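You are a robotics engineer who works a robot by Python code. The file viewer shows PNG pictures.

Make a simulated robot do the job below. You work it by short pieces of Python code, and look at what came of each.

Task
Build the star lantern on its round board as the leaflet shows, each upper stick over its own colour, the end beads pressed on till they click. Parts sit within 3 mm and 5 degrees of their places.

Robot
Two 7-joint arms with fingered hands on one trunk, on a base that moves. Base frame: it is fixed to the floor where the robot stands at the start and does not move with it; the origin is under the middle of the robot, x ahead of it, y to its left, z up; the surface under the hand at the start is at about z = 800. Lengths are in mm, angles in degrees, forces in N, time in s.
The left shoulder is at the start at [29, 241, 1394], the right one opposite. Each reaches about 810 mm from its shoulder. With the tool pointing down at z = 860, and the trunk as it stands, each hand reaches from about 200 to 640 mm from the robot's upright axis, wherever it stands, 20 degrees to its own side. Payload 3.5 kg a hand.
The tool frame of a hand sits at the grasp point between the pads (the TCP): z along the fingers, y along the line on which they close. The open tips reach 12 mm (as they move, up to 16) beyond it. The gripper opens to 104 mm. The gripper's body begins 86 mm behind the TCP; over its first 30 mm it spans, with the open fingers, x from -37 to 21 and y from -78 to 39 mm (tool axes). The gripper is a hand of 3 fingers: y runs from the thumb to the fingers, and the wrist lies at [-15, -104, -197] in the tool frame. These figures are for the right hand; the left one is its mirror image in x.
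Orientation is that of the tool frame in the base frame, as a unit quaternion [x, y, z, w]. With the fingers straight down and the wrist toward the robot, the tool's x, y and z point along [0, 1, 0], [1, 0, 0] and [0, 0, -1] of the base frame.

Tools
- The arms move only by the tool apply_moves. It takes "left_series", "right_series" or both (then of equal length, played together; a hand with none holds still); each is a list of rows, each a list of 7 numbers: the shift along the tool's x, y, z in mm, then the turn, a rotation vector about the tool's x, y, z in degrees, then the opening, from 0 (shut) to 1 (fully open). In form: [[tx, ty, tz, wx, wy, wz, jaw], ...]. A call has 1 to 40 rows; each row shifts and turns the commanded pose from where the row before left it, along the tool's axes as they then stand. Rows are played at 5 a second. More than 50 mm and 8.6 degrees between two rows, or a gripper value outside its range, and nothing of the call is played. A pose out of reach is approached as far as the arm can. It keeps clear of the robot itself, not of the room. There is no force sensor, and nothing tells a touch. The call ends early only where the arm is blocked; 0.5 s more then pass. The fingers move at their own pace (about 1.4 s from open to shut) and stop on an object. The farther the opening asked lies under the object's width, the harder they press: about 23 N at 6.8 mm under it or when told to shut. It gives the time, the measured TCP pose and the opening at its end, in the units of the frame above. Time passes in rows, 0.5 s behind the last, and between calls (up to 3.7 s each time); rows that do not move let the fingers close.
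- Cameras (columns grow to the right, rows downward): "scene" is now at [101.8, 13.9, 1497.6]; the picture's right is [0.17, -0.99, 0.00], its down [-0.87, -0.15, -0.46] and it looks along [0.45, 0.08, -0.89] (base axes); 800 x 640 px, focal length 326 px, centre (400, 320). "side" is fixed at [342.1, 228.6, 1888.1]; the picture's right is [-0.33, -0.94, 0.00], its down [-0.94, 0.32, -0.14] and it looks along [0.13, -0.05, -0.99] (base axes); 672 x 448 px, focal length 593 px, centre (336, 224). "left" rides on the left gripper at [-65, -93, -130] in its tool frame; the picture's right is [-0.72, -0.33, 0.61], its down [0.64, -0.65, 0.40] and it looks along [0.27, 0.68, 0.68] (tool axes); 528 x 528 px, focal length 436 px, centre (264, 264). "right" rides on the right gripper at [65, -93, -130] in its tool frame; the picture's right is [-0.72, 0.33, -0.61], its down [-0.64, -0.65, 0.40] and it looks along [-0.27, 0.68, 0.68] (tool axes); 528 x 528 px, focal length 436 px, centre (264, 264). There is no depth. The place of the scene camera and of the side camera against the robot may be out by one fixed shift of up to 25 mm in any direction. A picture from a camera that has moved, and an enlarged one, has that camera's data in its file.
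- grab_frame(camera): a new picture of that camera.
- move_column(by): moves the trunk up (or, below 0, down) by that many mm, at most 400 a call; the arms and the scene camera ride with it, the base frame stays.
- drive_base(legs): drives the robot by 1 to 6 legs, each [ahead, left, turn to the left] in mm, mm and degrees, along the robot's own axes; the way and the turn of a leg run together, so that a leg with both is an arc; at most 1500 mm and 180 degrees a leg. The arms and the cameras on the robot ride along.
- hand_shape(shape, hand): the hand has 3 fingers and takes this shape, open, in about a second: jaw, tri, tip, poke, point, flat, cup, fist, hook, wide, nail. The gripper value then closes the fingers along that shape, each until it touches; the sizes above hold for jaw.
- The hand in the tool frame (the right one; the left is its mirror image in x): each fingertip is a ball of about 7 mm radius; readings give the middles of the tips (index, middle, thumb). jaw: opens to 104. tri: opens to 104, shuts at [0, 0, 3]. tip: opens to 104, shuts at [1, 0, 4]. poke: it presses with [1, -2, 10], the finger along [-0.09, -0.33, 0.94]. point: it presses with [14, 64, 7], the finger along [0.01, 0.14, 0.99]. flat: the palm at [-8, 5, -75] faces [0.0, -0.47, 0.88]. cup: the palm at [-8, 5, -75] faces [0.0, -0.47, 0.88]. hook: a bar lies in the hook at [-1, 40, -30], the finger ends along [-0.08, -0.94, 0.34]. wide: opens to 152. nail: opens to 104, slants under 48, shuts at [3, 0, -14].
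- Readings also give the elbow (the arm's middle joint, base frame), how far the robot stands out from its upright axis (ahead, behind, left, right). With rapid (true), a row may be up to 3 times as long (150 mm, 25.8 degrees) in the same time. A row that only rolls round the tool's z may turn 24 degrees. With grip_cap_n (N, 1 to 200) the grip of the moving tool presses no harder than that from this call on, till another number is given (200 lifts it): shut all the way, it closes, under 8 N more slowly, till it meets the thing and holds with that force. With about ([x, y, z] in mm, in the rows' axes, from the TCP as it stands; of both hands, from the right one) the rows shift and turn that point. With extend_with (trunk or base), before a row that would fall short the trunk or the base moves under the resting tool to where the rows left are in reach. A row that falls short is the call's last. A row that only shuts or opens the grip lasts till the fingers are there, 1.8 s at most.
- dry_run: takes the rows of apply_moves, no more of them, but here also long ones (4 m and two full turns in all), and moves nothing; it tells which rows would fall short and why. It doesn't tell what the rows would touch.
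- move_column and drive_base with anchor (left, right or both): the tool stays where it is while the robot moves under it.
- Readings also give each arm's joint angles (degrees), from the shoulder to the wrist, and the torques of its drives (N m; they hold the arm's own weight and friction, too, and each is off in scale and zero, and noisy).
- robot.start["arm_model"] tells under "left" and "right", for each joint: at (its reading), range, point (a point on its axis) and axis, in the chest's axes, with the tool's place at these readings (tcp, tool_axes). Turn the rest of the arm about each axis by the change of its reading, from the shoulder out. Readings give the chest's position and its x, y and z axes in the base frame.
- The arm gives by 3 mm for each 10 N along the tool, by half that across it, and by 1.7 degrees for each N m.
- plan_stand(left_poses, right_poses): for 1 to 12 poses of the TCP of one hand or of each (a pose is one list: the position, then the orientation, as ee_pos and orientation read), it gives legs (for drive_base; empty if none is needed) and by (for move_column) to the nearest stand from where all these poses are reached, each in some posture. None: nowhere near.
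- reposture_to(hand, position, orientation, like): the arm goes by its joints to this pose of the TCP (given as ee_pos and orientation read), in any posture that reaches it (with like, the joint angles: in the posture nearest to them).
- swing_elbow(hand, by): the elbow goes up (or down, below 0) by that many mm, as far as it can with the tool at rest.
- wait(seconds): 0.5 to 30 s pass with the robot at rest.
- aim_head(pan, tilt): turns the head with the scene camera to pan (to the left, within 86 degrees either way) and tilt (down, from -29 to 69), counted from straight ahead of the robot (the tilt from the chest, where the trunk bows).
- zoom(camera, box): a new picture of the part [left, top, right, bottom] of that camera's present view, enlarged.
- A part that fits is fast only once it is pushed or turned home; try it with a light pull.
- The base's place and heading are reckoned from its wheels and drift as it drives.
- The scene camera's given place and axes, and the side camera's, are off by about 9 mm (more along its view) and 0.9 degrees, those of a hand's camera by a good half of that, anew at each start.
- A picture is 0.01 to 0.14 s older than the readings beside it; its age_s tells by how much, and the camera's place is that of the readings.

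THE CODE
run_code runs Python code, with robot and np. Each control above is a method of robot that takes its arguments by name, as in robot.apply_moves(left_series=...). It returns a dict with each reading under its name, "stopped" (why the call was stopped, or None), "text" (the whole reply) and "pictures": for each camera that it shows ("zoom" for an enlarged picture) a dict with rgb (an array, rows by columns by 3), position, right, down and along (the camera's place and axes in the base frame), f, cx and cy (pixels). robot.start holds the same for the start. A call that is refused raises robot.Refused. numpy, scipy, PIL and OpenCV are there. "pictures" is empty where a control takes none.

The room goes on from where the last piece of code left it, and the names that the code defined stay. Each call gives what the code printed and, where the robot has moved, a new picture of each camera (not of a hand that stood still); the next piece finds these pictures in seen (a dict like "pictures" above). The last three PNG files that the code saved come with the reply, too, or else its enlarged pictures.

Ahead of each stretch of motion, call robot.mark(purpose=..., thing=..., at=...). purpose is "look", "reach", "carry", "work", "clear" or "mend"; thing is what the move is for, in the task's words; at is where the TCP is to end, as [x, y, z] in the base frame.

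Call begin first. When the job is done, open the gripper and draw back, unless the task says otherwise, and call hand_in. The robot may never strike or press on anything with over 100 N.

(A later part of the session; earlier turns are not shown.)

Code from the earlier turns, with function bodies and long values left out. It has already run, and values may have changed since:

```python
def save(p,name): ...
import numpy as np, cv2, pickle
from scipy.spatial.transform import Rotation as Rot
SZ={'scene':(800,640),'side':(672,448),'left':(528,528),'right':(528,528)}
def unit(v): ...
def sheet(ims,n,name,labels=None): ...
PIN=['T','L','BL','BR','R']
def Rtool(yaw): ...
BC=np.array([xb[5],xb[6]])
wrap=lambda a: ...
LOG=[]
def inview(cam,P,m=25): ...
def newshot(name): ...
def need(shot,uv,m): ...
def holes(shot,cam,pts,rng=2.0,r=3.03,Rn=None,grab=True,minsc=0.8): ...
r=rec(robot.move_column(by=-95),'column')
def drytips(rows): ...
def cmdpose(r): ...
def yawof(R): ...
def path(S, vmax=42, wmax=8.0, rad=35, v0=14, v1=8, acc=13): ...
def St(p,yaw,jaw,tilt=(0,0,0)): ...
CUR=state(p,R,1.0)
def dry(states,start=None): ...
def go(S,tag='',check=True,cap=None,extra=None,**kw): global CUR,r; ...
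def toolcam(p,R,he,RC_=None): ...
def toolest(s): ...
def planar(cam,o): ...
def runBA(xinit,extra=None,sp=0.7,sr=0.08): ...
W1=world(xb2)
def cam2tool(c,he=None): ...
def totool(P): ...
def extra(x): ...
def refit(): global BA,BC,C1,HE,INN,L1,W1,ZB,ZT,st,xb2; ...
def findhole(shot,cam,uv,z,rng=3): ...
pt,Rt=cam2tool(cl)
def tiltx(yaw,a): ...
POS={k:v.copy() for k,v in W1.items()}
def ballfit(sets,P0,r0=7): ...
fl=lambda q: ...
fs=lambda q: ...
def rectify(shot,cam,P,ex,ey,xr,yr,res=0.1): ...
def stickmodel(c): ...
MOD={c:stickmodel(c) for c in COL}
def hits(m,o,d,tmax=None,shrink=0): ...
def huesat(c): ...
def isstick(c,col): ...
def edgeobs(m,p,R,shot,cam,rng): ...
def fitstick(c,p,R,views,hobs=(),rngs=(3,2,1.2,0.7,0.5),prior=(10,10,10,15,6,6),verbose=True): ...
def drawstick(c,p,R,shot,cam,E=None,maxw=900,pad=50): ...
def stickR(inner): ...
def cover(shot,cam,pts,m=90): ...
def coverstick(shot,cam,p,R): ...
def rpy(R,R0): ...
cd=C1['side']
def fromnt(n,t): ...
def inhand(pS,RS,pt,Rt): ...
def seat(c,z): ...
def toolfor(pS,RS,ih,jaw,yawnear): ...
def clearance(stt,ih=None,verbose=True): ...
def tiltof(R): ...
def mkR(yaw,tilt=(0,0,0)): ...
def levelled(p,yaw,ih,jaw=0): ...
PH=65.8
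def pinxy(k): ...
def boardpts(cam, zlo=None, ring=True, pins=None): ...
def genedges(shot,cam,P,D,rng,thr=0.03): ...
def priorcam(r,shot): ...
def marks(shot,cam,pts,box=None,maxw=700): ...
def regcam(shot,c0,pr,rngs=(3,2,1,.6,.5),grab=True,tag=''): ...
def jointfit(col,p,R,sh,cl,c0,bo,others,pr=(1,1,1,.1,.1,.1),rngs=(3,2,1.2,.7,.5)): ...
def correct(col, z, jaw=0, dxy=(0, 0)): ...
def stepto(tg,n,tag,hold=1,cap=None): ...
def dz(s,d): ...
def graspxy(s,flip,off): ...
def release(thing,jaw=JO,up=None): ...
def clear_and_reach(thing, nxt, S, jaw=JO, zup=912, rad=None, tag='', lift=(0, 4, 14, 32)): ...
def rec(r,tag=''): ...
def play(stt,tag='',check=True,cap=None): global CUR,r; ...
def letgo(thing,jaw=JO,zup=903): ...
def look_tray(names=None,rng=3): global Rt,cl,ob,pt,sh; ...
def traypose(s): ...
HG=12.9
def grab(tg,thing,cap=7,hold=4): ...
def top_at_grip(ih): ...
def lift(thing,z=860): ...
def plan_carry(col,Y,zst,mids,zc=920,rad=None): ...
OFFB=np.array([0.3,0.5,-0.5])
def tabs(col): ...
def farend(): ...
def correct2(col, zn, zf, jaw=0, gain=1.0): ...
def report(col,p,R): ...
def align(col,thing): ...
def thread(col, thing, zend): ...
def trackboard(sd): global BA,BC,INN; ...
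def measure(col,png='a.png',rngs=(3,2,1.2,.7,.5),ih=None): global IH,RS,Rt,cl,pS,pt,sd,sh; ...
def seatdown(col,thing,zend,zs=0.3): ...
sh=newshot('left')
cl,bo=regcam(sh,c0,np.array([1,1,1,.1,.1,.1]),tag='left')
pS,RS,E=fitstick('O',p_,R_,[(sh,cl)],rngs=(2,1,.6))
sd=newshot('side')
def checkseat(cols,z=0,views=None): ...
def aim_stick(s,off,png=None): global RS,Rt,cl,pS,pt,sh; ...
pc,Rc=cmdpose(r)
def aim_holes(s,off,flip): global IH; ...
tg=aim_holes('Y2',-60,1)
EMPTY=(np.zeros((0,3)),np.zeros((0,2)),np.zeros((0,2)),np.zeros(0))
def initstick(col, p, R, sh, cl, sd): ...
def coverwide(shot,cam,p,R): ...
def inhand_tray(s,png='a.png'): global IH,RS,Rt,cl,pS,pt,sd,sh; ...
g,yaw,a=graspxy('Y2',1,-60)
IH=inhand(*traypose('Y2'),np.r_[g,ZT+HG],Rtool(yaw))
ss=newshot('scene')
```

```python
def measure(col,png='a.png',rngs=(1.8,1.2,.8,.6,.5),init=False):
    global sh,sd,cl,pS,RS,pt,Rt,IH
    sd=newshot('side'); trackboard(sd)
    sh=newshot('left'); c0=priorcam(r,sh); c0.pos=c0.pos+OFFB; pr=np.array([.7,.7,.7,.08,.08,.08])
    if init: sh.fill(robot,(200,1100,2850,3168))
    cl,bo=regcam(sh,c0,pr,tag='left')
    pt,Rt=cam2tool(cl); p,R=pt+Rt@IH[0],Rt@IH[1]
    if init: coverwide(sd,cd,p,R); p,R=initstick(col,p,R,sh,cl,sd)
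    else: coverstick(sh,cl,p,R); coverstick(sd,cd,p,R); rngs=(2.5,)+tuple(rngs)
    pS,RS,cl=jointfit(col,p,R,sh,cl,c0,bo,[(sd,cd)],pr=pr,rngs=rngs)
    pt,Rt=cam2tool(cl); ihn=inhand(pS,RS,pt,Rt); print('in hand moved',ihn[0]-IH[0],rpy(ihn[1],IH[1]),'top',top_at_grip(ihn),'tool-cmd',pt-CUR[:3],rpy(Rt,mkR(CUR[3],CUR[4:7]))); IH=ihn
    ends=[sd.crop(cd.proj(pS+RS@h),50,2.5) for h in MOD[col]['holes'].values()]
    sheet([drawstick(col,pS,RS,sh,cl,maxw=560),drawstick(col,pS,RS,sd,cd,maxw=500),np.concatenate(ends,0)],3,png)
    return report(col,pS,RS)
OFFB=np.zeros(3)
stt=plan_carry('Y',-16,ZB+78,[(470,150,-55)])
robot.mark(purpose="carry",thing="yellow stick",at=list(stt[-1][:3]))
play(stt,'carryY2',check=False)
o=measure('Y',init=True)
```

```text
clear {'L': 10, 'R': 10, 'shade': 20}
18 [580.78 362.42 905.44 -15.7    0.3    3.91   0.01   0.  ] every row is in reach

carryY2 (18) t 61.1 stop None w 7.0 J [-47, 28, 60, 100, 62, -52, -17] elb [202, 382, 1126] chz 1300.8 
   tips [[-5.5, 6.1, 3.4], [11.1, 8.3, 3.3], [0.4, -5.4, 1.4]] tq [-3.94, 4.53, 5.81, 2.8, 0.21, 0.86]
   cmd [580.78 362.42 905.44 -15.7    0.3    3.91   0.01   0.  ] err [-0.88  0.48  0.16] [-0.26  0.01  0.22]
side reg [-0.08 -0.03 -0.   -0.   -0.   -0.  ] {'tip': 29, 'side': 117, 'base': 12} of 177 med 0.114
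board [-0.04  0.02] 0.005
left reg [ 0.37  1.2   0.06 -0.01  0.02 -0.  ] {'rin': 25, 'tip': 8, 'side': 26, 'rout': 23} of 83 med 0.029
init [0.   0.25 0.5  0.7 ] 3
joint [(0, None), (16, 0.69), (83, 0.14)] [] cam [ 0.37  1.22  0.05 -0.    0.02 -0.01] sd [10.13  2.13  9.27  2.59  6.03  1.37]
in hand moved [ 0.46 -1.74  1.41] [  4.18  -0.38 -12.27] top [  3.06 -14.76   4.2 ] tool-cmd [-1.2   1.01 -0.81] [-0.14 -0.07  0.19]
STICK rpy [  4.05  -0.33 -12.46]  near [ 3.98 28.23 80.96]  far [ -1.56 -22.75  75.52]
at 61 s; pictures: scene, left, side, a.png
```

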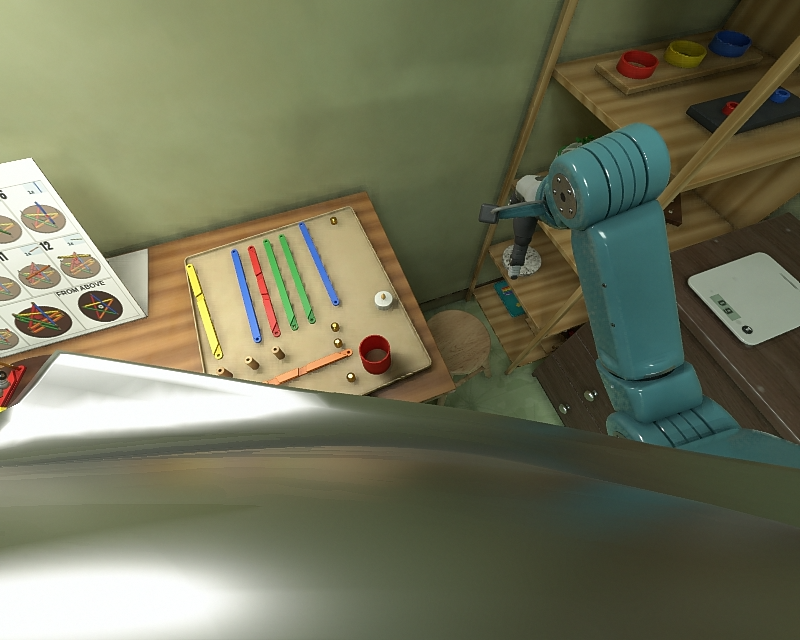

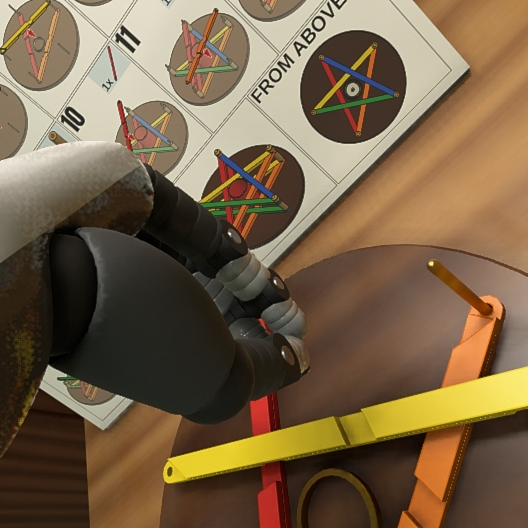

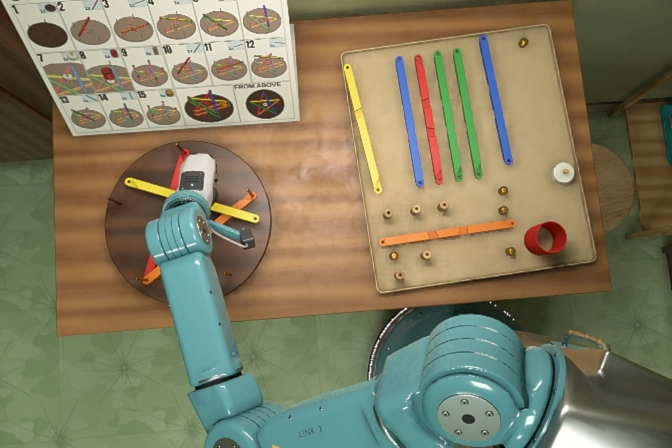

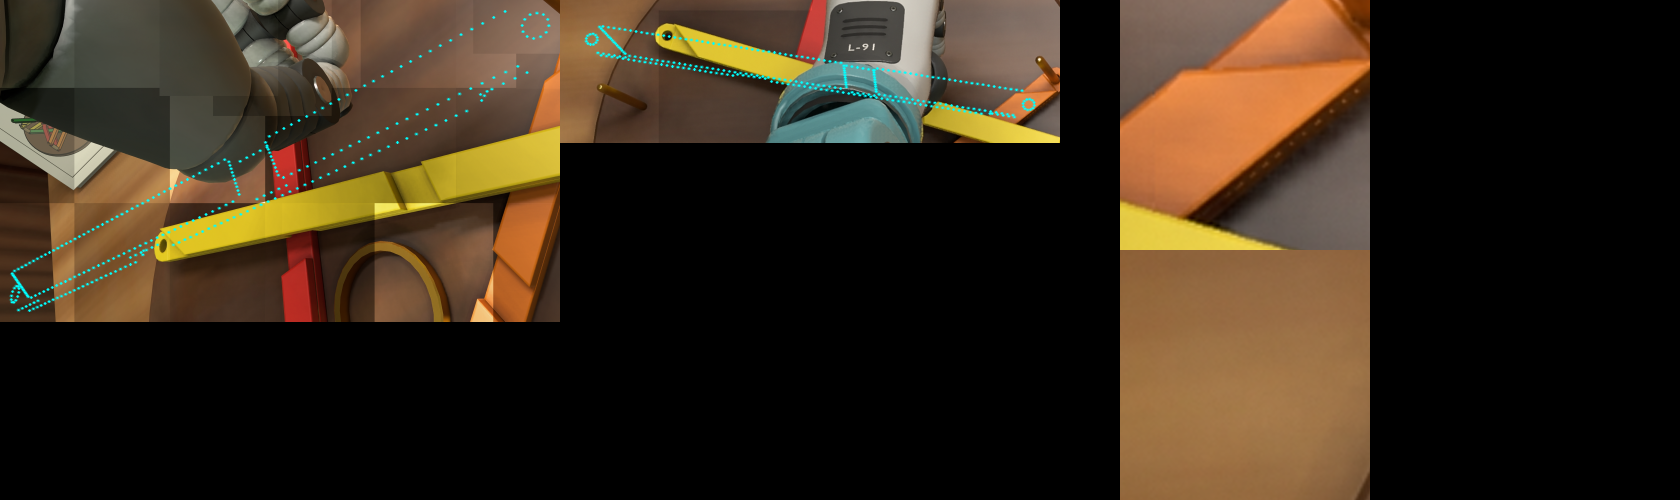

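```python
sd=newshot('side'); sd.fill(robot,(600,800,1700,1800))
uf=findhole(sd,cd,np.array([130.5,182])*6+3,ZB+15,4); un=findhole(sd,cd,np.array([256,219])*6+3,ZB+20,4)
Pf=cd.atz(uf[0],ZB+15); Pn=cd.atz(un[0],ZB+20); print(Pf,Pn,np.linalg.norm((Pf-Pn)[:2]),uf[1:3],un[1:3])
a=np.degrees(np.arctan2(*(Pf-Pn)[[1,0]])); R_=stickR(a+90); p_=np.r_[(Pf+Pn)[:2]/2,ZB+10]
sh=newshot('left'); sh.fill(robot,(800,1400,3168,3168)); c0=priorcam(r,sh); cl,bo=regcam(sh,c0,np.array([.7,.7,.7,.08,.08,.08]),tag='left')
pS,RS,cl=jointfit('Y',p_,R_,sh,cl,c0,bo,[(sd,cd)],rngs=(3,2,1.2,.7,.5)); pt,Rt=cam2tool(cl)
print(pS-[0,0,ZB],rpy(RS,R_),a)
sheet([drawstick('Y',pS,RS,sh,cl,maxw=700),drawstick('Y',pS,RS,sd,cd,maxw=700,pad=150)],2,'a.png')
for c in 'RO':
    p0,R0=seat(c,ZB); print(c,[ (RS.T@(p0+R0@[x,0,10]-pS)).round(1) for x in (-119,-28,28,119)])
print({k:(RS.T@(np.r_[pinxy(k),ZB+66]-pS)).round() for k in PIN},RS.T@(np.r_[BC,ZB+6]-pS))
checkseat('RO')
```

```text
[659.85 505.24 829.86] [519.14 313.58 834.86] 237.77040136410756 (np.float64(2.934819029094899), np.float64(0.045285351350366376)) (np.float64(2.9201512826591673), np.float64(0.03358593648201939))
left reg [ 0.38  1.22  0.06 -0.01  0.02 -0.  ] {'rin': 25, 'tip': 9, 'side': 26, 'rout': 22} of 83 med 0.031
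joint [(241, 0.5), (153, 0.45), (83, 0.18), (4, 0.08), (4, 2.44), (4, 3.83)] [(0, 1), (1, -1), (1, 1)] cam [ 0.76  1.09  0.18 -0.04 -0.08 -0.01] sd [0.26 0.08 0.4  0.46 0.14 0.04]
[588.45 409.02  11.31] [2.73 0.25 0.04] 53.71647492908557
R [array([ 43.4, -80.8,   2.7]), array([40.1, 10.1, -1.6]), array([38.1, 66. , -4.3]), array([ 34.9, 156.8,  -8.6])]
O [array([ 35. , 156.8,  -8.6]), array([-15.9,  81.4,  -5.3]), array([-47.2,  35. ,  -3.2]), array([-98. , -40.4,   0.2])]
{'T': array([ 43., -78.,  59.]), 'L': array([125.,  44.,  53.]), 'BL': array([ 35., 159.,  47.]), 'BR': array([-103.,  109.,   49.]), 'R': array([-98., -38.,  56.])} [ 0.54 36.46 -7.05]
R 72 [array([-0.6 , -0.03,  0.01]), array([-0.6 ,  0.22,  0.  ])]
O 91 [array([-0.12, -0.58,  0.  ]), array([-0.12, -0.22,  0.  ])]
at 61 s; pictures: a.png
```

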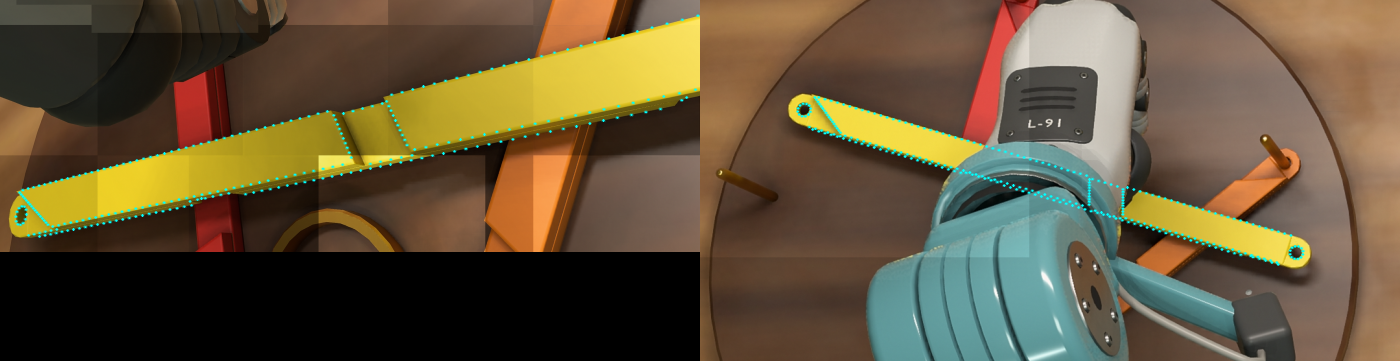

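```python
pY=np.r_[(Pf+Pn)[:2]/2,ZB+10]; RY=stickR(a+90); g=pY+RY@[60,0,9.5]; yaw=a-90
robot.mark(purpose="mend",thing="yellow stick",at=list(g))
stt=path([CUR,St([*g[:2],895],yaw,.27),St(g+[0,0,18],yaw,.27)],rad=30,vmax=25,wmax=6); clearance(stt); play(stt,'toY',cap=7)
sd=newshot('side'); trackboard(sd); sh=newshot('left'); c0=priorcam(r,sh); cl,bo=regcam(sh,c0,np.array([.7,.7,.7,.08,.08,.08]),tag='left'); pt,Rt=cam2tool(cl); print(pt-CUR[:3],rpy(Rt,mkR(CUR[3],CUR[4:7])))
coverstick(sh,cl,pY,RY); save(drawstick('Y',pY,RY,sh,cl,maxw=700),'a.png')
```

```text
clear {}
toY (7) t 63.2 stop None w 28.5 J [-27, 51, 57, 34, 94, -65, -85] elb [345, 360, 1145] chz 1300.8 
   tips [[-6.3, 21.8, 4.0], [11.5, 20.4, 4.2], [0.5, -22.1, 3.3]] tq [-2.44, 8.82, 3.22, 2.63, 0.5, 0.16]
   cmd [625.   457.78 852.36 -36.28   0.     0.     0.     0.27] err [-2.3  -0.88 -0.56] [ 0.05  0.15 -0.03]
side reg [ 0.08  0.05 -0.    0.    0.    0.  ] {'side': 68, 'base': 6, 'rin': 48, 'rout': 47, 'tip': 19} of 199 med 0.079
board [0.02 0.09] 0.01
left reg [ 0.28  0.32  0.33 -0.01  0.   -0.01] {'rin': 21, 'tip': 9, 'side': 25, 'rout': 22} of 79 med 0.049
[-1.98 -0.82 -1.67] [ 0.11  0.14 -0.06]
at 63 s; pictures: scene, left, side, a.png
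```

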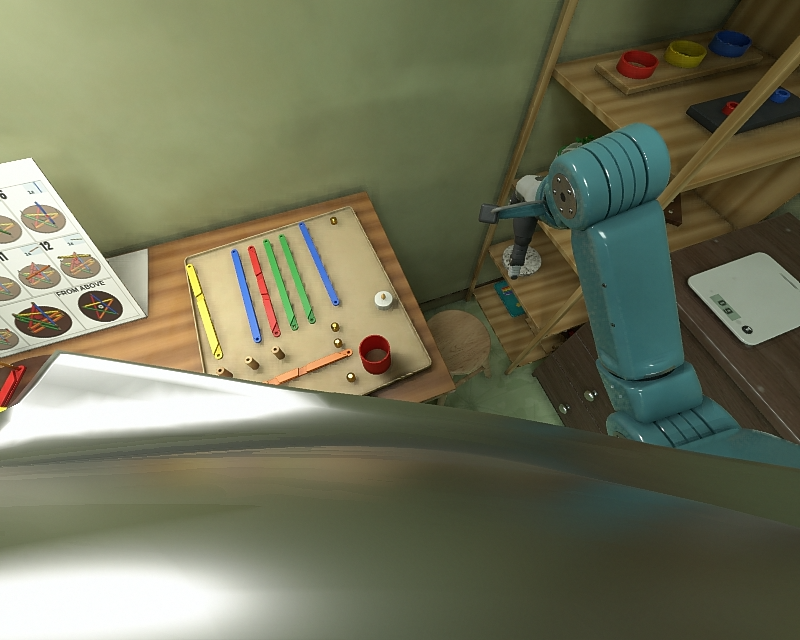

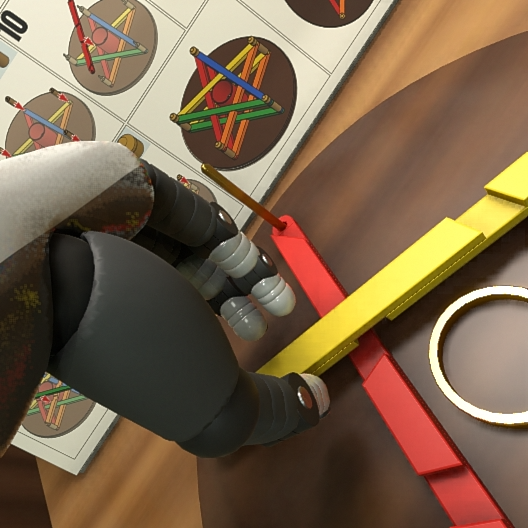

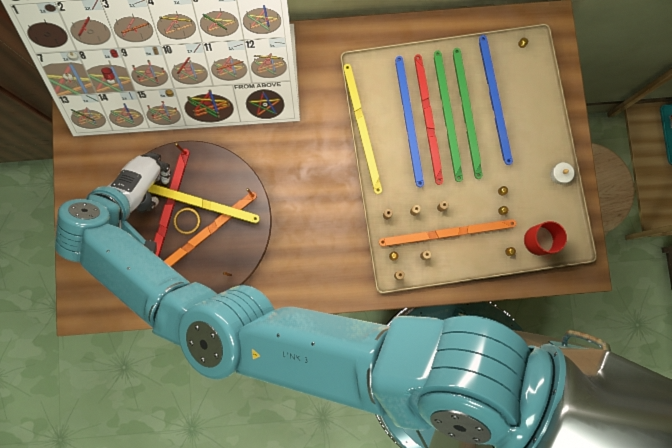

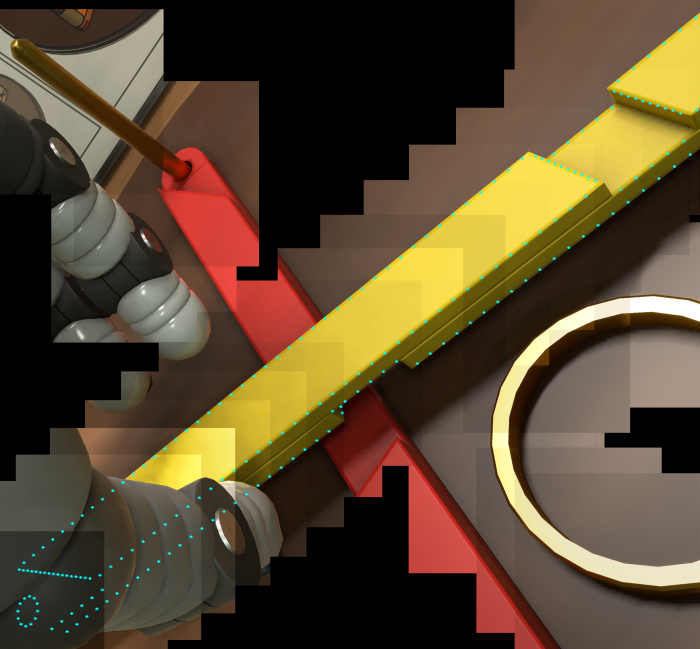

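```python
tg=St(g-(pt-CUR[:3]),yaw,.27); IH=inhand(pY,RY,g,Rtool(yaw))
h=CUR[2]-tg[2]; c_=tg.copy(); c_[7]=0
robot.mark(purpose="mend",thing="yellow stick",at=list(tg[:3]))
play([dz(tg,h*.7),dz(tg,h*.3),dz(tg,h*.08),tg,tg]+[c_]*3,'grabY',cap=7)
robot.mark(purpose="carry",thing="yellow stick",at=[*CUR[:2],880])
play([CUR.copy()]+[dz(CUR,d) for d in (3,10,19,29,38,44)],'lift',cap=12)
o=measure('Y',init=True)
```

```text
grabY (8) t 65.9 stop None w 11.5 J [-18, 55, 54, 20, 94, -65, -93] elb [373, 350, 1150] chz 1300.8 
   tips [[-6.7, 11.1, 4.2], [11.0, 10.5, 3.6], [-0.1, -13.8, 2.4]] tq [-1.4, 9.92, 2.18, 2.47, 0.58, -0.08]
   cmd [626.98 458.6  836.03 -36.28   0.     0.     0.     0.  ] err [-1.58 -0.2  -0.03] [ 0.15  0.21 -0.03]
lift (7) t 67.9 stop None w 10.5 J [-32, 51, 61, 41, 94, -66, -79] elb [334, 373, 1153] chz 1300.8 
   tips [[-6.7, 11.1, 4.2], [10.6, 10.5, 3.1], [0.2, -13.0, 1.9]] tq [-2.46, 8.33, 3.87, 2.37, 0.51, 0.22]
   cmd [626.98 458.6  880.03 -36.28   0.     0.     0.     0.  ] err [-0.08  1.   -0.83] [ 0.1   0.31 -0.03]
side reg [ 0.04  0.   -0.   -0.    0.   -0.  ] {'side': 68, 'base': 6, 'rin': 48, 'rout': 38, 'tip': 19} of 196 med 0.076
board [0.04 0.12] 0.008
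left reg [-0.96 -0.54 -1.53  0.01 -0.04 -0.01] {'rin': 17, 'tip': 7, 'side': 24, 'rout': 18} of 71 med 0.041
init [ 4.  -4.5 -1.5  0. ] 125
joint [(96, 0.34), (191, 0.32), (71, 0.24), (4, 0.52)] [(1, -1)] cam [-0.93 -0.69 -1.43 -0.03 -0.04  0.  ] sd [0.13 0.09 0.35 0.44 0.2  0.06]
in hand moved [-0.7   2.98  4.31] [ 2.3  -3.02  4.2 ] top [-0.05 -1.03  0.51] tool-cmd [0.02 1.18 1.45] [ 0.09  0.24 -0.13]
STICK rpy [  1.78  -3.64 -15.75]  near [-16.4  -32.98  59.51]  far [-7.34 31.61 50.58]
at 68 s; pictures: scene, left, side, a.png
```

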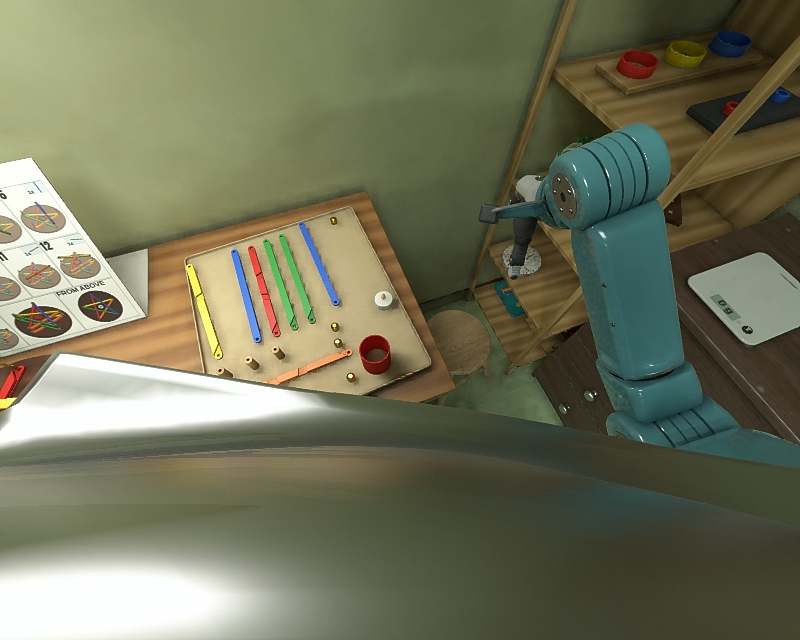

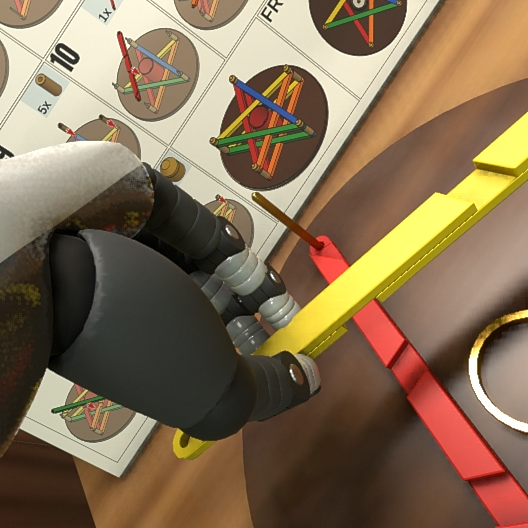

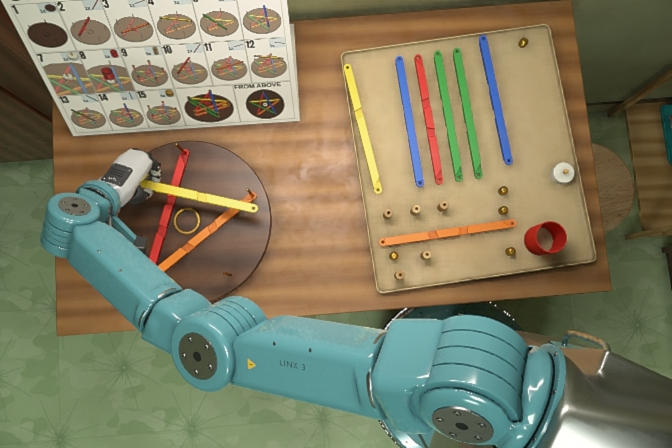

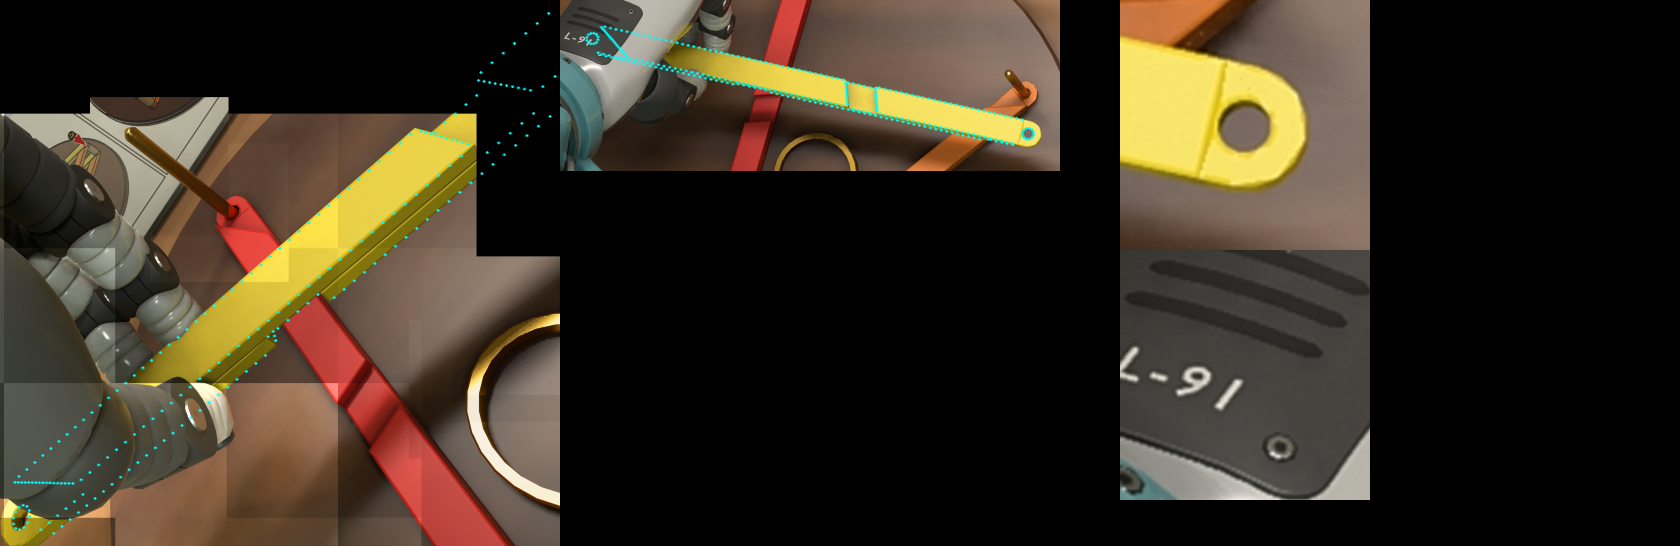

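```python
def measure(col,png='a.png',rngs=(1.8,1.2,.8,.6,.5),init=False):
    global sh,sd,cl,pS,RS,pt,Rt,IH
    if abs(r['left_fingertips'][2][1])<9: raise RuntimeError('hand is empty')
    sd=newshot('side'); trackboard(sd)
    sh=newshot('left'); c0=priorcam(r,sh); c0.pos=c0.pos+OFFB; pr=np.array([.7,.7,.7,.08,.08,.08])
    if init: sh.fill(robot,(200,500,3168,3168))
    cl,bo=regcam(sh,c0,pr,tag='left')
    pt,Rt=cam2tool(cl); p,R=pt+Rt@IH[0],Rt@IH[1]
    if init: coverwide(sd,cd,p,R); p,R=initstick(col,p,R,sh,cl,sd)
    else: coverstick(sh,cl,p,R); coverstick(sd,cd,p,R); rngs=(2.5,)+tuple(rngs)
    pS,RS,cl=jointfit(col,p,R,sh,cl,c0,bo,[(sd,cd)],pr=pr,rngs=rngs)
    pt,Rt=cam2tool(cl); ihn=inhand(pS,RS,pt,Rt); print('in hand moved',ihn[0]-IH[0],rpy(ihn[1],IH[1]),'top',top_at_grip(ihn),'tool-cmd',pt-CUR[:3],rpy(Rt,mkR(CUR[3],CUR[4:7]))); IH=ihn
    ends=[sd.crop(cd.proj(pS+RS@h),50,2.5) for h in MOD[col]['holes'].values()]
    sheet([drawstick(col,pS,RS,sh,cl,maxw=560),drawstick(col,pS,RS,sd,cd,maxw=500),np.concatenate(ends,0)],3,png)
    return report(col,pS,RS)
tg=correct2('Y',PH+8,PH+7.5); m=tg.copy(); m[:2]=CUR[:2]; m[3]=CUR[3]; m[2]+=6; up=dz(tg,6)
stt=path([CUR,m,up,tg],rad=[8,6],vmax=18,wmax=4,v0=8,acc=6,v1=5); clearance(stt,IH)
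robot.mark(purpose="carry",thing="yellow stick",at=list(tg[:3])); play(stt,'overY')
o=measure('Y',init=True)
```

```text
clear {'L': 4, 'R': 0}
overY (8) t 70.0 stop None w 9.7 J [-41, 44, 66, 54, 94, -58, -61] elb [288, 387, 1147] chz 1299.9 
   tips [[-5.7, 9.5, 3.8], [12.3, 10.7, 2.6], [0.7, -14.1, 2.7]] tq [-3.83, 7.23, 5.0, 2.68, 0.54, 0.4]
   cmd [614.3  477.8  896.62 -20.52  -2.4   -1.85   0.04   0.  ] err [ 0.9  -1.   -0.92] [ 0.08 -0.03 -0.1 ]
side reg [ 0.01  0.02 -0.   -0.    0.    0.  ] {'side': 72, 'base': 6, 'rin': 48, 'rout': 37, 'tip': 14} of 202 med 0.084
board [0.06 0.12] 0.01
left reg [-0.44  0.97  0.13  0.03 -0.01  0.02] {'side': 55, 'base': 6, 'rin': 16, 'rout': 16, 'tip': 3} of 115 med 0.058
init [0.  1.  0.  0.7] 135
joint [(127, 0.43), (191, 0.29), (115, 0.3), (4, 0.2)] [(1, -1)] cam [-0.79  0.26  0.31 -0.15  0.09  0.08] sd [0.08 0.09 0.36 0.42 0.17 0.06]
in hand moved [ 0.18 -1.65 -0.17] [-1.52 -0.07 -1.19] top [-0.07 -1.66  0.3 ] tool-cmd [ 0.88 -0.24 -1.61] [ 0.29 -0.05 -0.08]
STICK rpy [-1.28 -1.12 -1.28]  near [-0.87 -2.06 70.94]  far [-0.87  3.29 71.22]
at 70 s; pictures: scene, left, side, a.png
```

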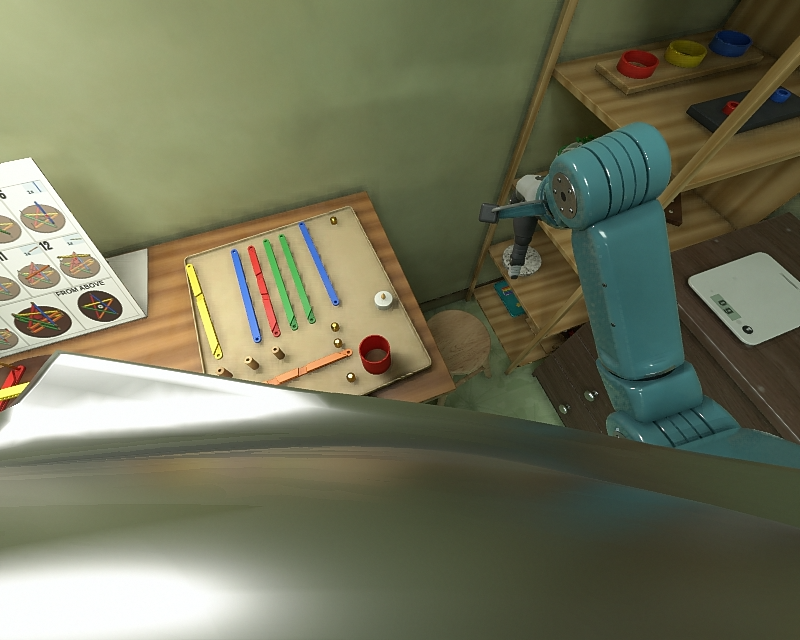

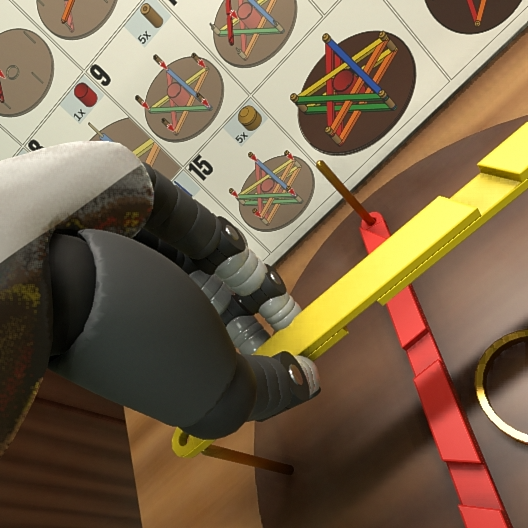

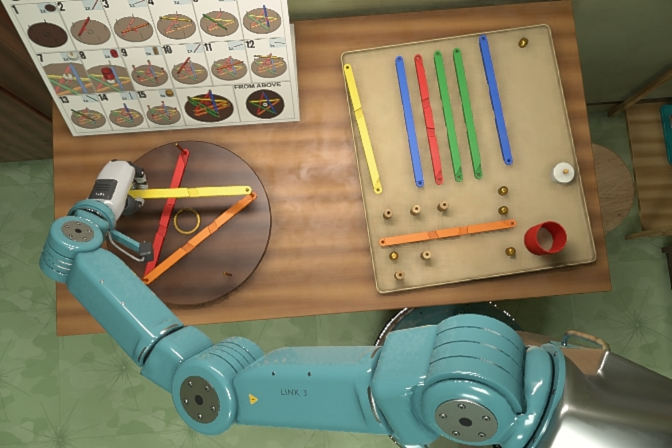

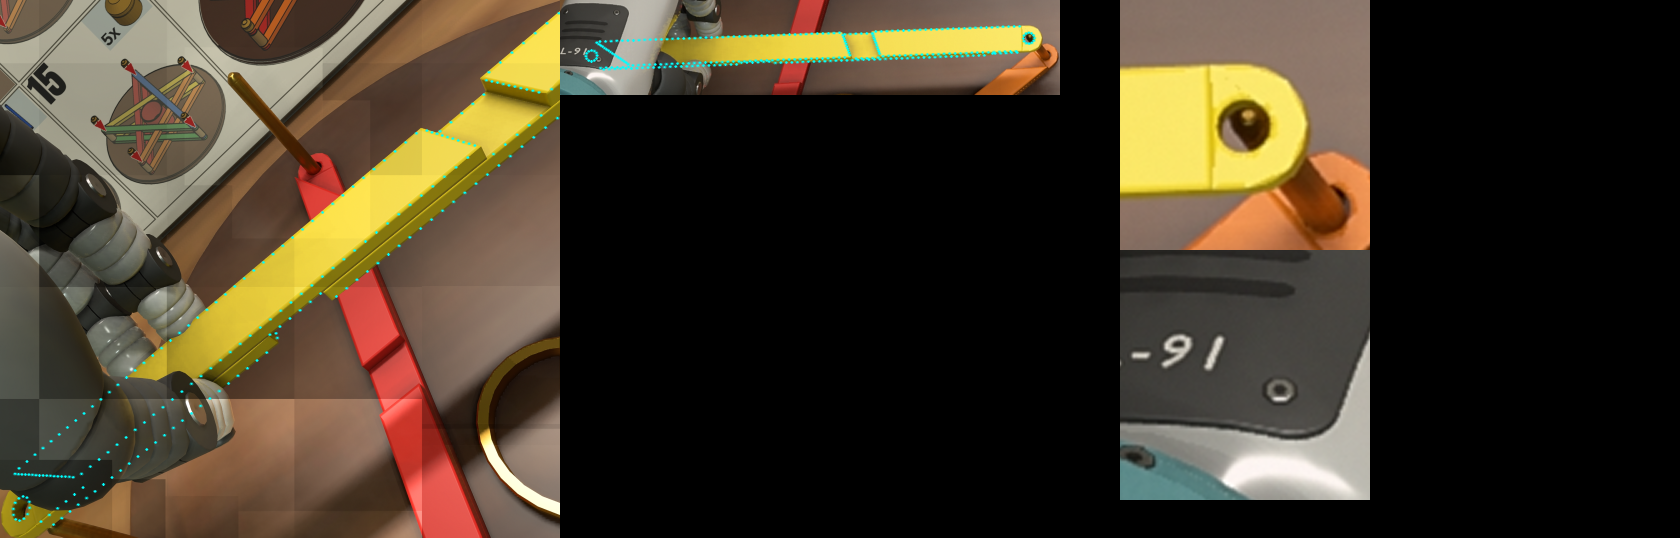

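```python
def lineup(col,thing,tol=1.3,n=3):
    o=report(col,pS,RS)
    for i in range(n):
        e=max(np.linalg.norm(v[:2]) for v in o.values()); zmax=max(v[2] for v in o.values())
        if e<tol and zmax<PH+7.5: return True
        tg=correct2(col,PH+4.5,PH+3); robot.mark(purpose="carry",thing=thing,at=list(tg[:3])); stepto(tg,2 if e<4 and zmax<PH+9 else 3,'align'); o=measure(col)
    return max(np.linalg.norm(v[:2]) for v in o.values())<tol
if lineup('Y','yellow stick',1.5): o=thread('Y','yellow stick',48)
```

```text
STICK rpy [-1.28 -1.12 -1.28]  near [-0.87 -2.06 70.94]  far [-0.87  3.29 71.22]
align (3) t 70.7 stop None w 9.7 J [-42, 44, 65, 56, 93, -57, -58] elb [287, 391, 1151] chz 1299.9 
   tips [[-5.7, 9.5, 3.8], [12.3, 10.7, 2.6], [0.7, -14.1, 2.7]] tq [-3.65, 7.59, 5.11, 2.04, 0.59, 0.27]
   cmd [614.   478.77 895.71 -19.24  -1.12  -1.49   0.01   0.  ] err [-0.9  -0.27 -0.51] [-0.05 -0.04 -0.03]
side reg [-0.05 -0.03 -0.   -0.    0.   -0.  ] {'side': 72, 'base': 6, 'rin': 48, 'rout': 39, 'tip': 20} of 202 med 0.079
board [0.03 0.08] 0.006
left reg [-0.05  0.53  0.85  0.    0.03 -0.02] {'side': 53, 'base': 6, 'rin': 16, 'rout': 13, 'tip': 10} of 112 med 0.053
joint [(128, 0.42), (193, 0.34), (112, 0.28), (4, 0.1)] [(1, -1)] cam [-0.41 -0.02  1.03 -0.14  0.14  0.  ] sd [0.08 0.09 0.33 0.43 0.17 0.06]
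in hand moved [ 0.   -0.08 -0.08] [-0.13 -0.06 -0.  ] top [-0.08 -1.75  0.15] tool-cmd [ 0.02  0.26 -0.87] [ 0.16 -0.03  0.04]
STICK rpy [-0.26 -1.64 -0.12]  near [ 0.32  0.88 71.46]  far [ 0.27  1.39 69.66]
thread (6) t 72.3 stop None w 10.2 J [-38, 45, 63, 49, 94, -58, -62] elb [299, 383, 1146] chz 1301.0 
   tips [[-5.7, 9.5, 3.8], [10.7, 9.0, 2.3], [1.4, -13.9, 3.1]] tq [-2.5, 6.75, 2.42, 2.11, 0.56, -0.58]
   cmd [614.99 478.44 873.9  -19.09  -0.94  -3.14   0.03   0.  ] err [-1.19 -0.34  2.6 ] [0.04 0.25 0.11]
side reg [ 0.04 -0.   -0.   -0.    0.   -0.  ] {'side': 57, 'base': 6, 'rin': 48, 'rout': 41, 'tip': 19} of 193 med 0.077
board [0.05 0.11] 0.003
left reg [0.33 0.03 0.26 0.04 0.05 0.01] {'side': 49, 'base': 5, 'rin': 18, 'rout': 24, 'tip': 17} of 121 med 0.053
joint [(126, 0.33), (193, 0.34), (121, 0.28), (4, 0.35)] [(0, 1)] cam [ 0.1  -0.13  0.3  -0.    0.11  0.  ] sd [0.1  0.07 0.21 0.45 0.13 0.05]
in hand moved [ 2.43 -0.02  6.19] [-0.39 -6.81  0.11] top [-0.21 -1.77 -0.64] tool-cmd [-0.44 -1.12  2.3 ] [0.2  0.19 0.16]
STICK rpy [-0.39 -7.02 -0.  ]  near [-0.23  0.06 59.17]  far [ 0.95  0.01 35.06]
at 72 s; pictures: scene, left, side, a.png
```

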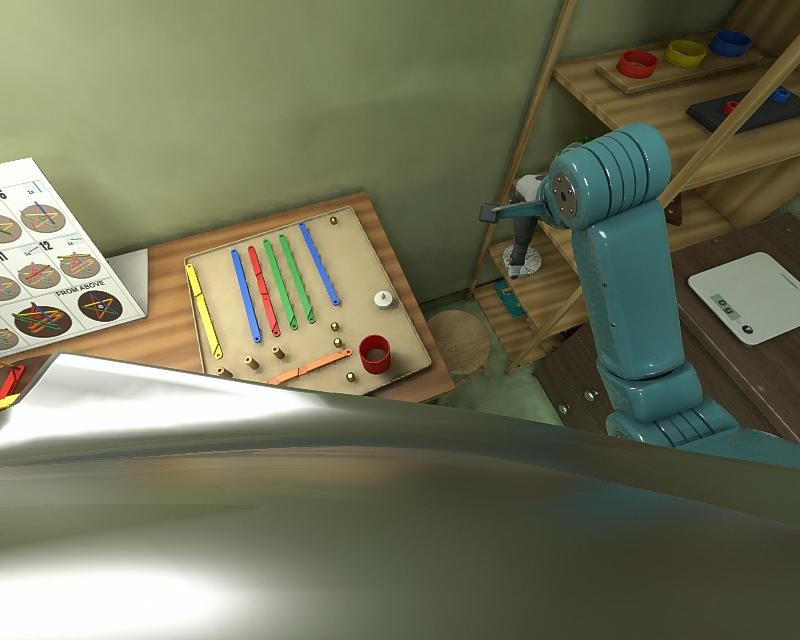

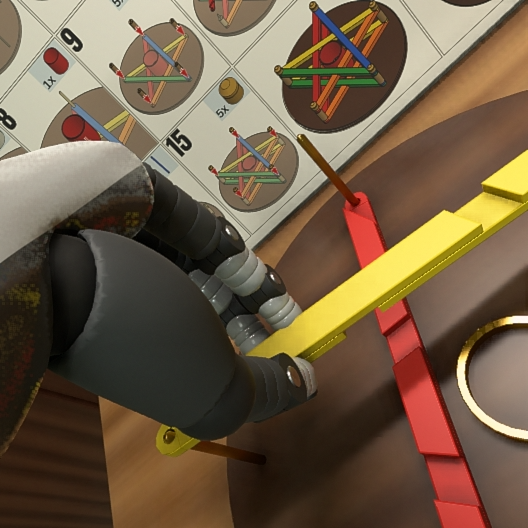

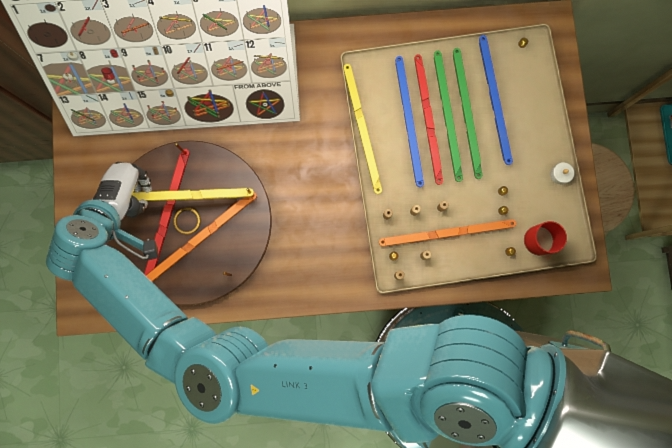

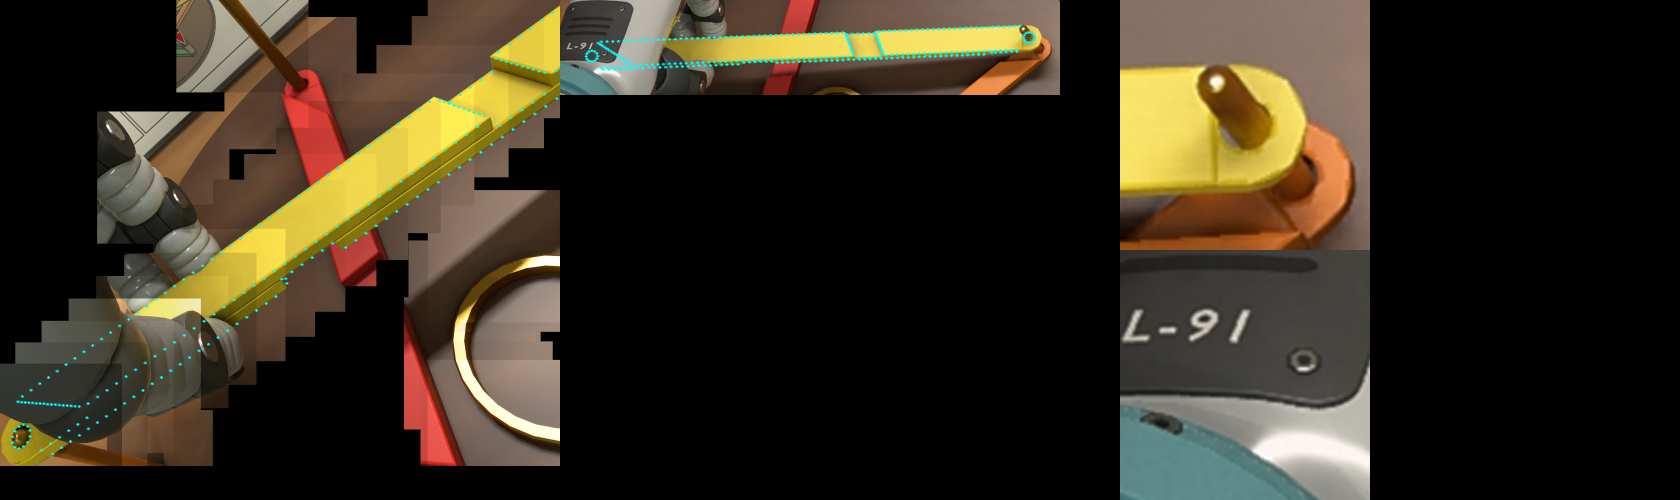

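```python
robot.mark(purpose="mend",thing="yellow stick",at=list(dz(CUR,10)[:3]))
play([dz(CUR,d) for d in (3,6,8.5,10)],'ease',check=False)
IH0=IH; o=measure('Y',init=True)
```

```text
ease (4) t 73.5 stop None w 10.1 J [-39, 45, 64, 50, 94, -58, -61] elb [298, 386, 1150] chz 1300.2 
   tips [[-5.7, 9.5, 3.8], [10.8, 10.5, 2.8], [1.4, -13.9, 3.1]] tq [-3.21, 9.09, 6.41, 3.37, 0.98, 0.97]
   cmd [614.99 478.44 883.9  -19.09  -0.94  -3.14   0.03   0.  ] err [-0.39 -1.74 -4.1 ] [0.27 0.13 0.19]
side reg [ 0.84 -0.27  0.    0.    0.   -0.25] {'side': 51, 'base': 6, 'rin': 48, 'rout': 37, 'tip': 3} of 187 med 0.1
board [1.19 0.59] -0.249
left reg [-2.88  2.4   1.87  0.07  0.68 -0.46] {'side': 44, 'base': 4, 'rin': 18, 'rout': 23, 'tip': 16} of 118 med 0.064
init [ 2.   -0.25  0.    0.7 ] 130
joint [(125, 0.29), (197, 0.42), (118, 0.27), (4, 0.21)] [(0, 1)] cam [-2.86  2.19  1.88  0.01  0.68 -0.44] sd [0.1  0.08 0.23 0.46 0.14 0.05]
in hand moved [-0.46 -0.21  2.69] [-0.09 -0.96 -0.13] top [ 0.07 -1.89  0.87] tool-cmd [ 1.17 -0.22 -5.94] [ 0.57 -0.65  0.19]
STICK rpy [-0.05 -7.17  0.03]  near [-0.41  0.16 59.43]  far [ 0.82  0.05 34.73]
at 73 s; pictures: scene, left, side, a.png
```

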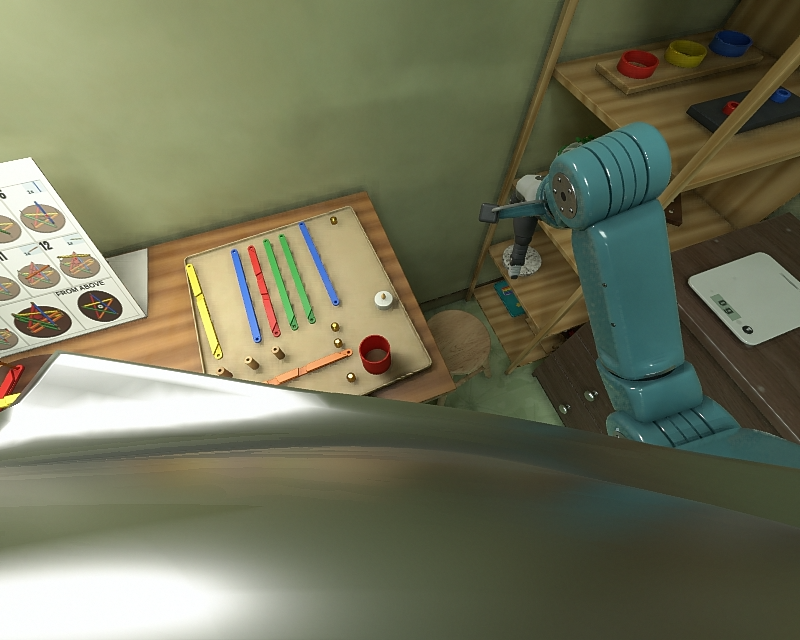

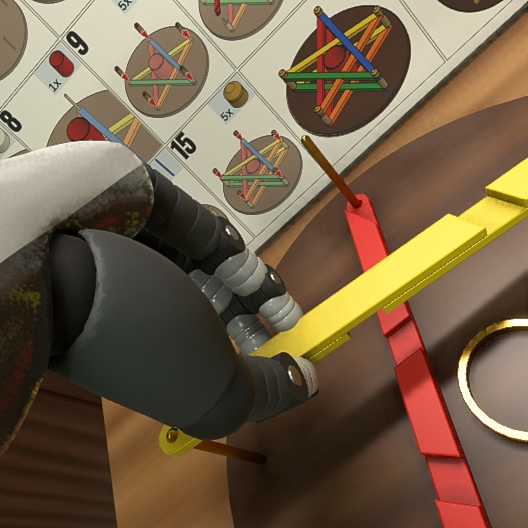

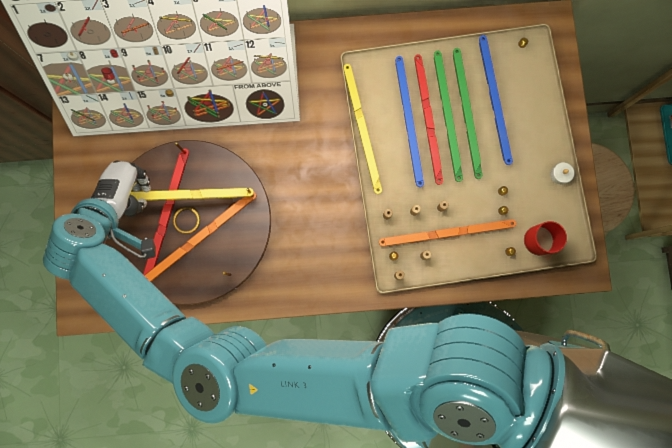

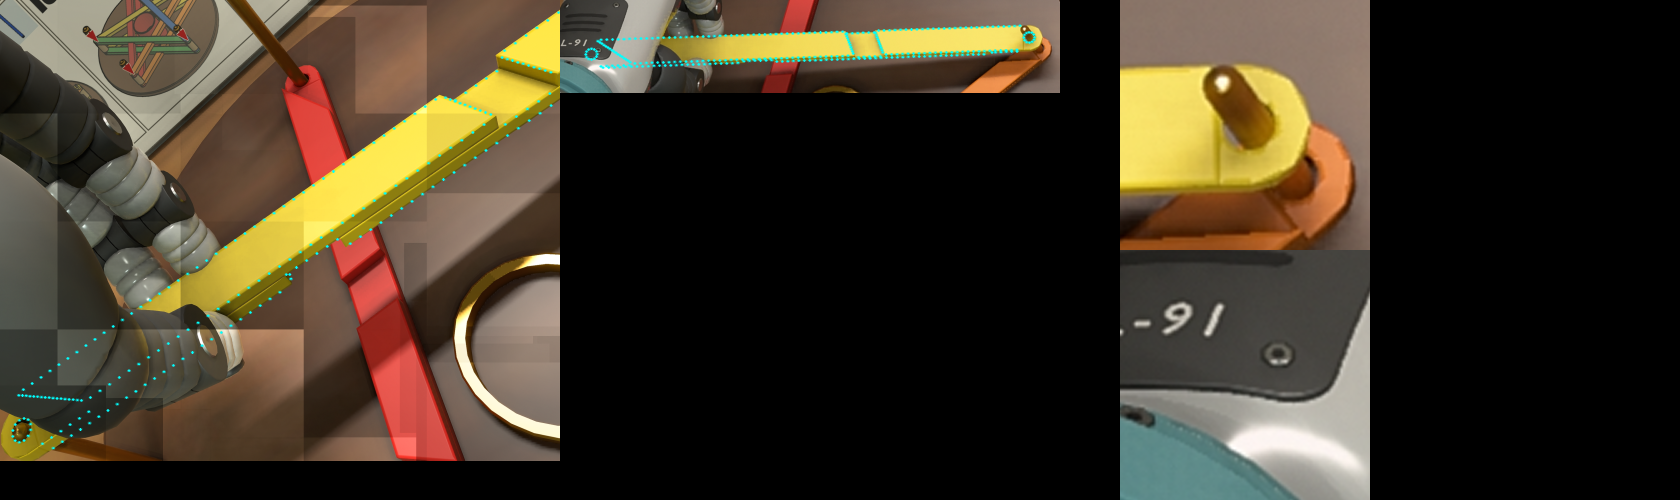

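```python
print('cmd',CUR,'t',r['time'],r['left_fingertips'])
s1=newshot('left'); u=cl.proj(pS+RS@MOD['Y']['holes'][1]); s1.tile(robot,*u)
s2=newshot('side'); s2.fill(robot,(600,800,1700,1850))
sheet([s1.crop(u,170,2),cv2.resize(s2.img[800:1850,600:1700],None,fx=.65,fy=.65,interpolation=cv2.INTER_AREA)],2,'a.png')
for d in LOG[-4:]: print(d['tag'],d['left_joint torques'],d['left_ee_pos'],d['cmd'][:3])
```

```text
cmd [614.99 478.44 883.9  -19.09  -0.94  -3.14   0.03   0.  ] t 73.5 [[-5.7, 9.5, 3.8], [10.8, 10.5, 2.8], [1.4, -13.9, 3.1]]
overY (8) [-3.83, 7.23, 5.0, 2.68, 0.54, 0.4, -0.02] [615.2, 476.8, 895.7] [614.3  477.8  896.62]
align (3) [-3.65, 7.59, 5.11, 2.04, 0.59, 0.27, -0.01] [613.1, 478.5, 895.2] [614.   478.77 895.71]
thread (6) [-2.5, 6.75, 2.42, 2.11, 0.56, -0.58, 0.0] [613.8, 478.1, 876.5] [614.99 478.44 873.9 ]
ease (4) [-3.21, 9.09, 6.41, 3.37, 0.98, 0.97, 0.06] [614.6, 476.7, 879.8] [614.99 478.44 883.9 ]
at 73 s; pictures: a.png
```

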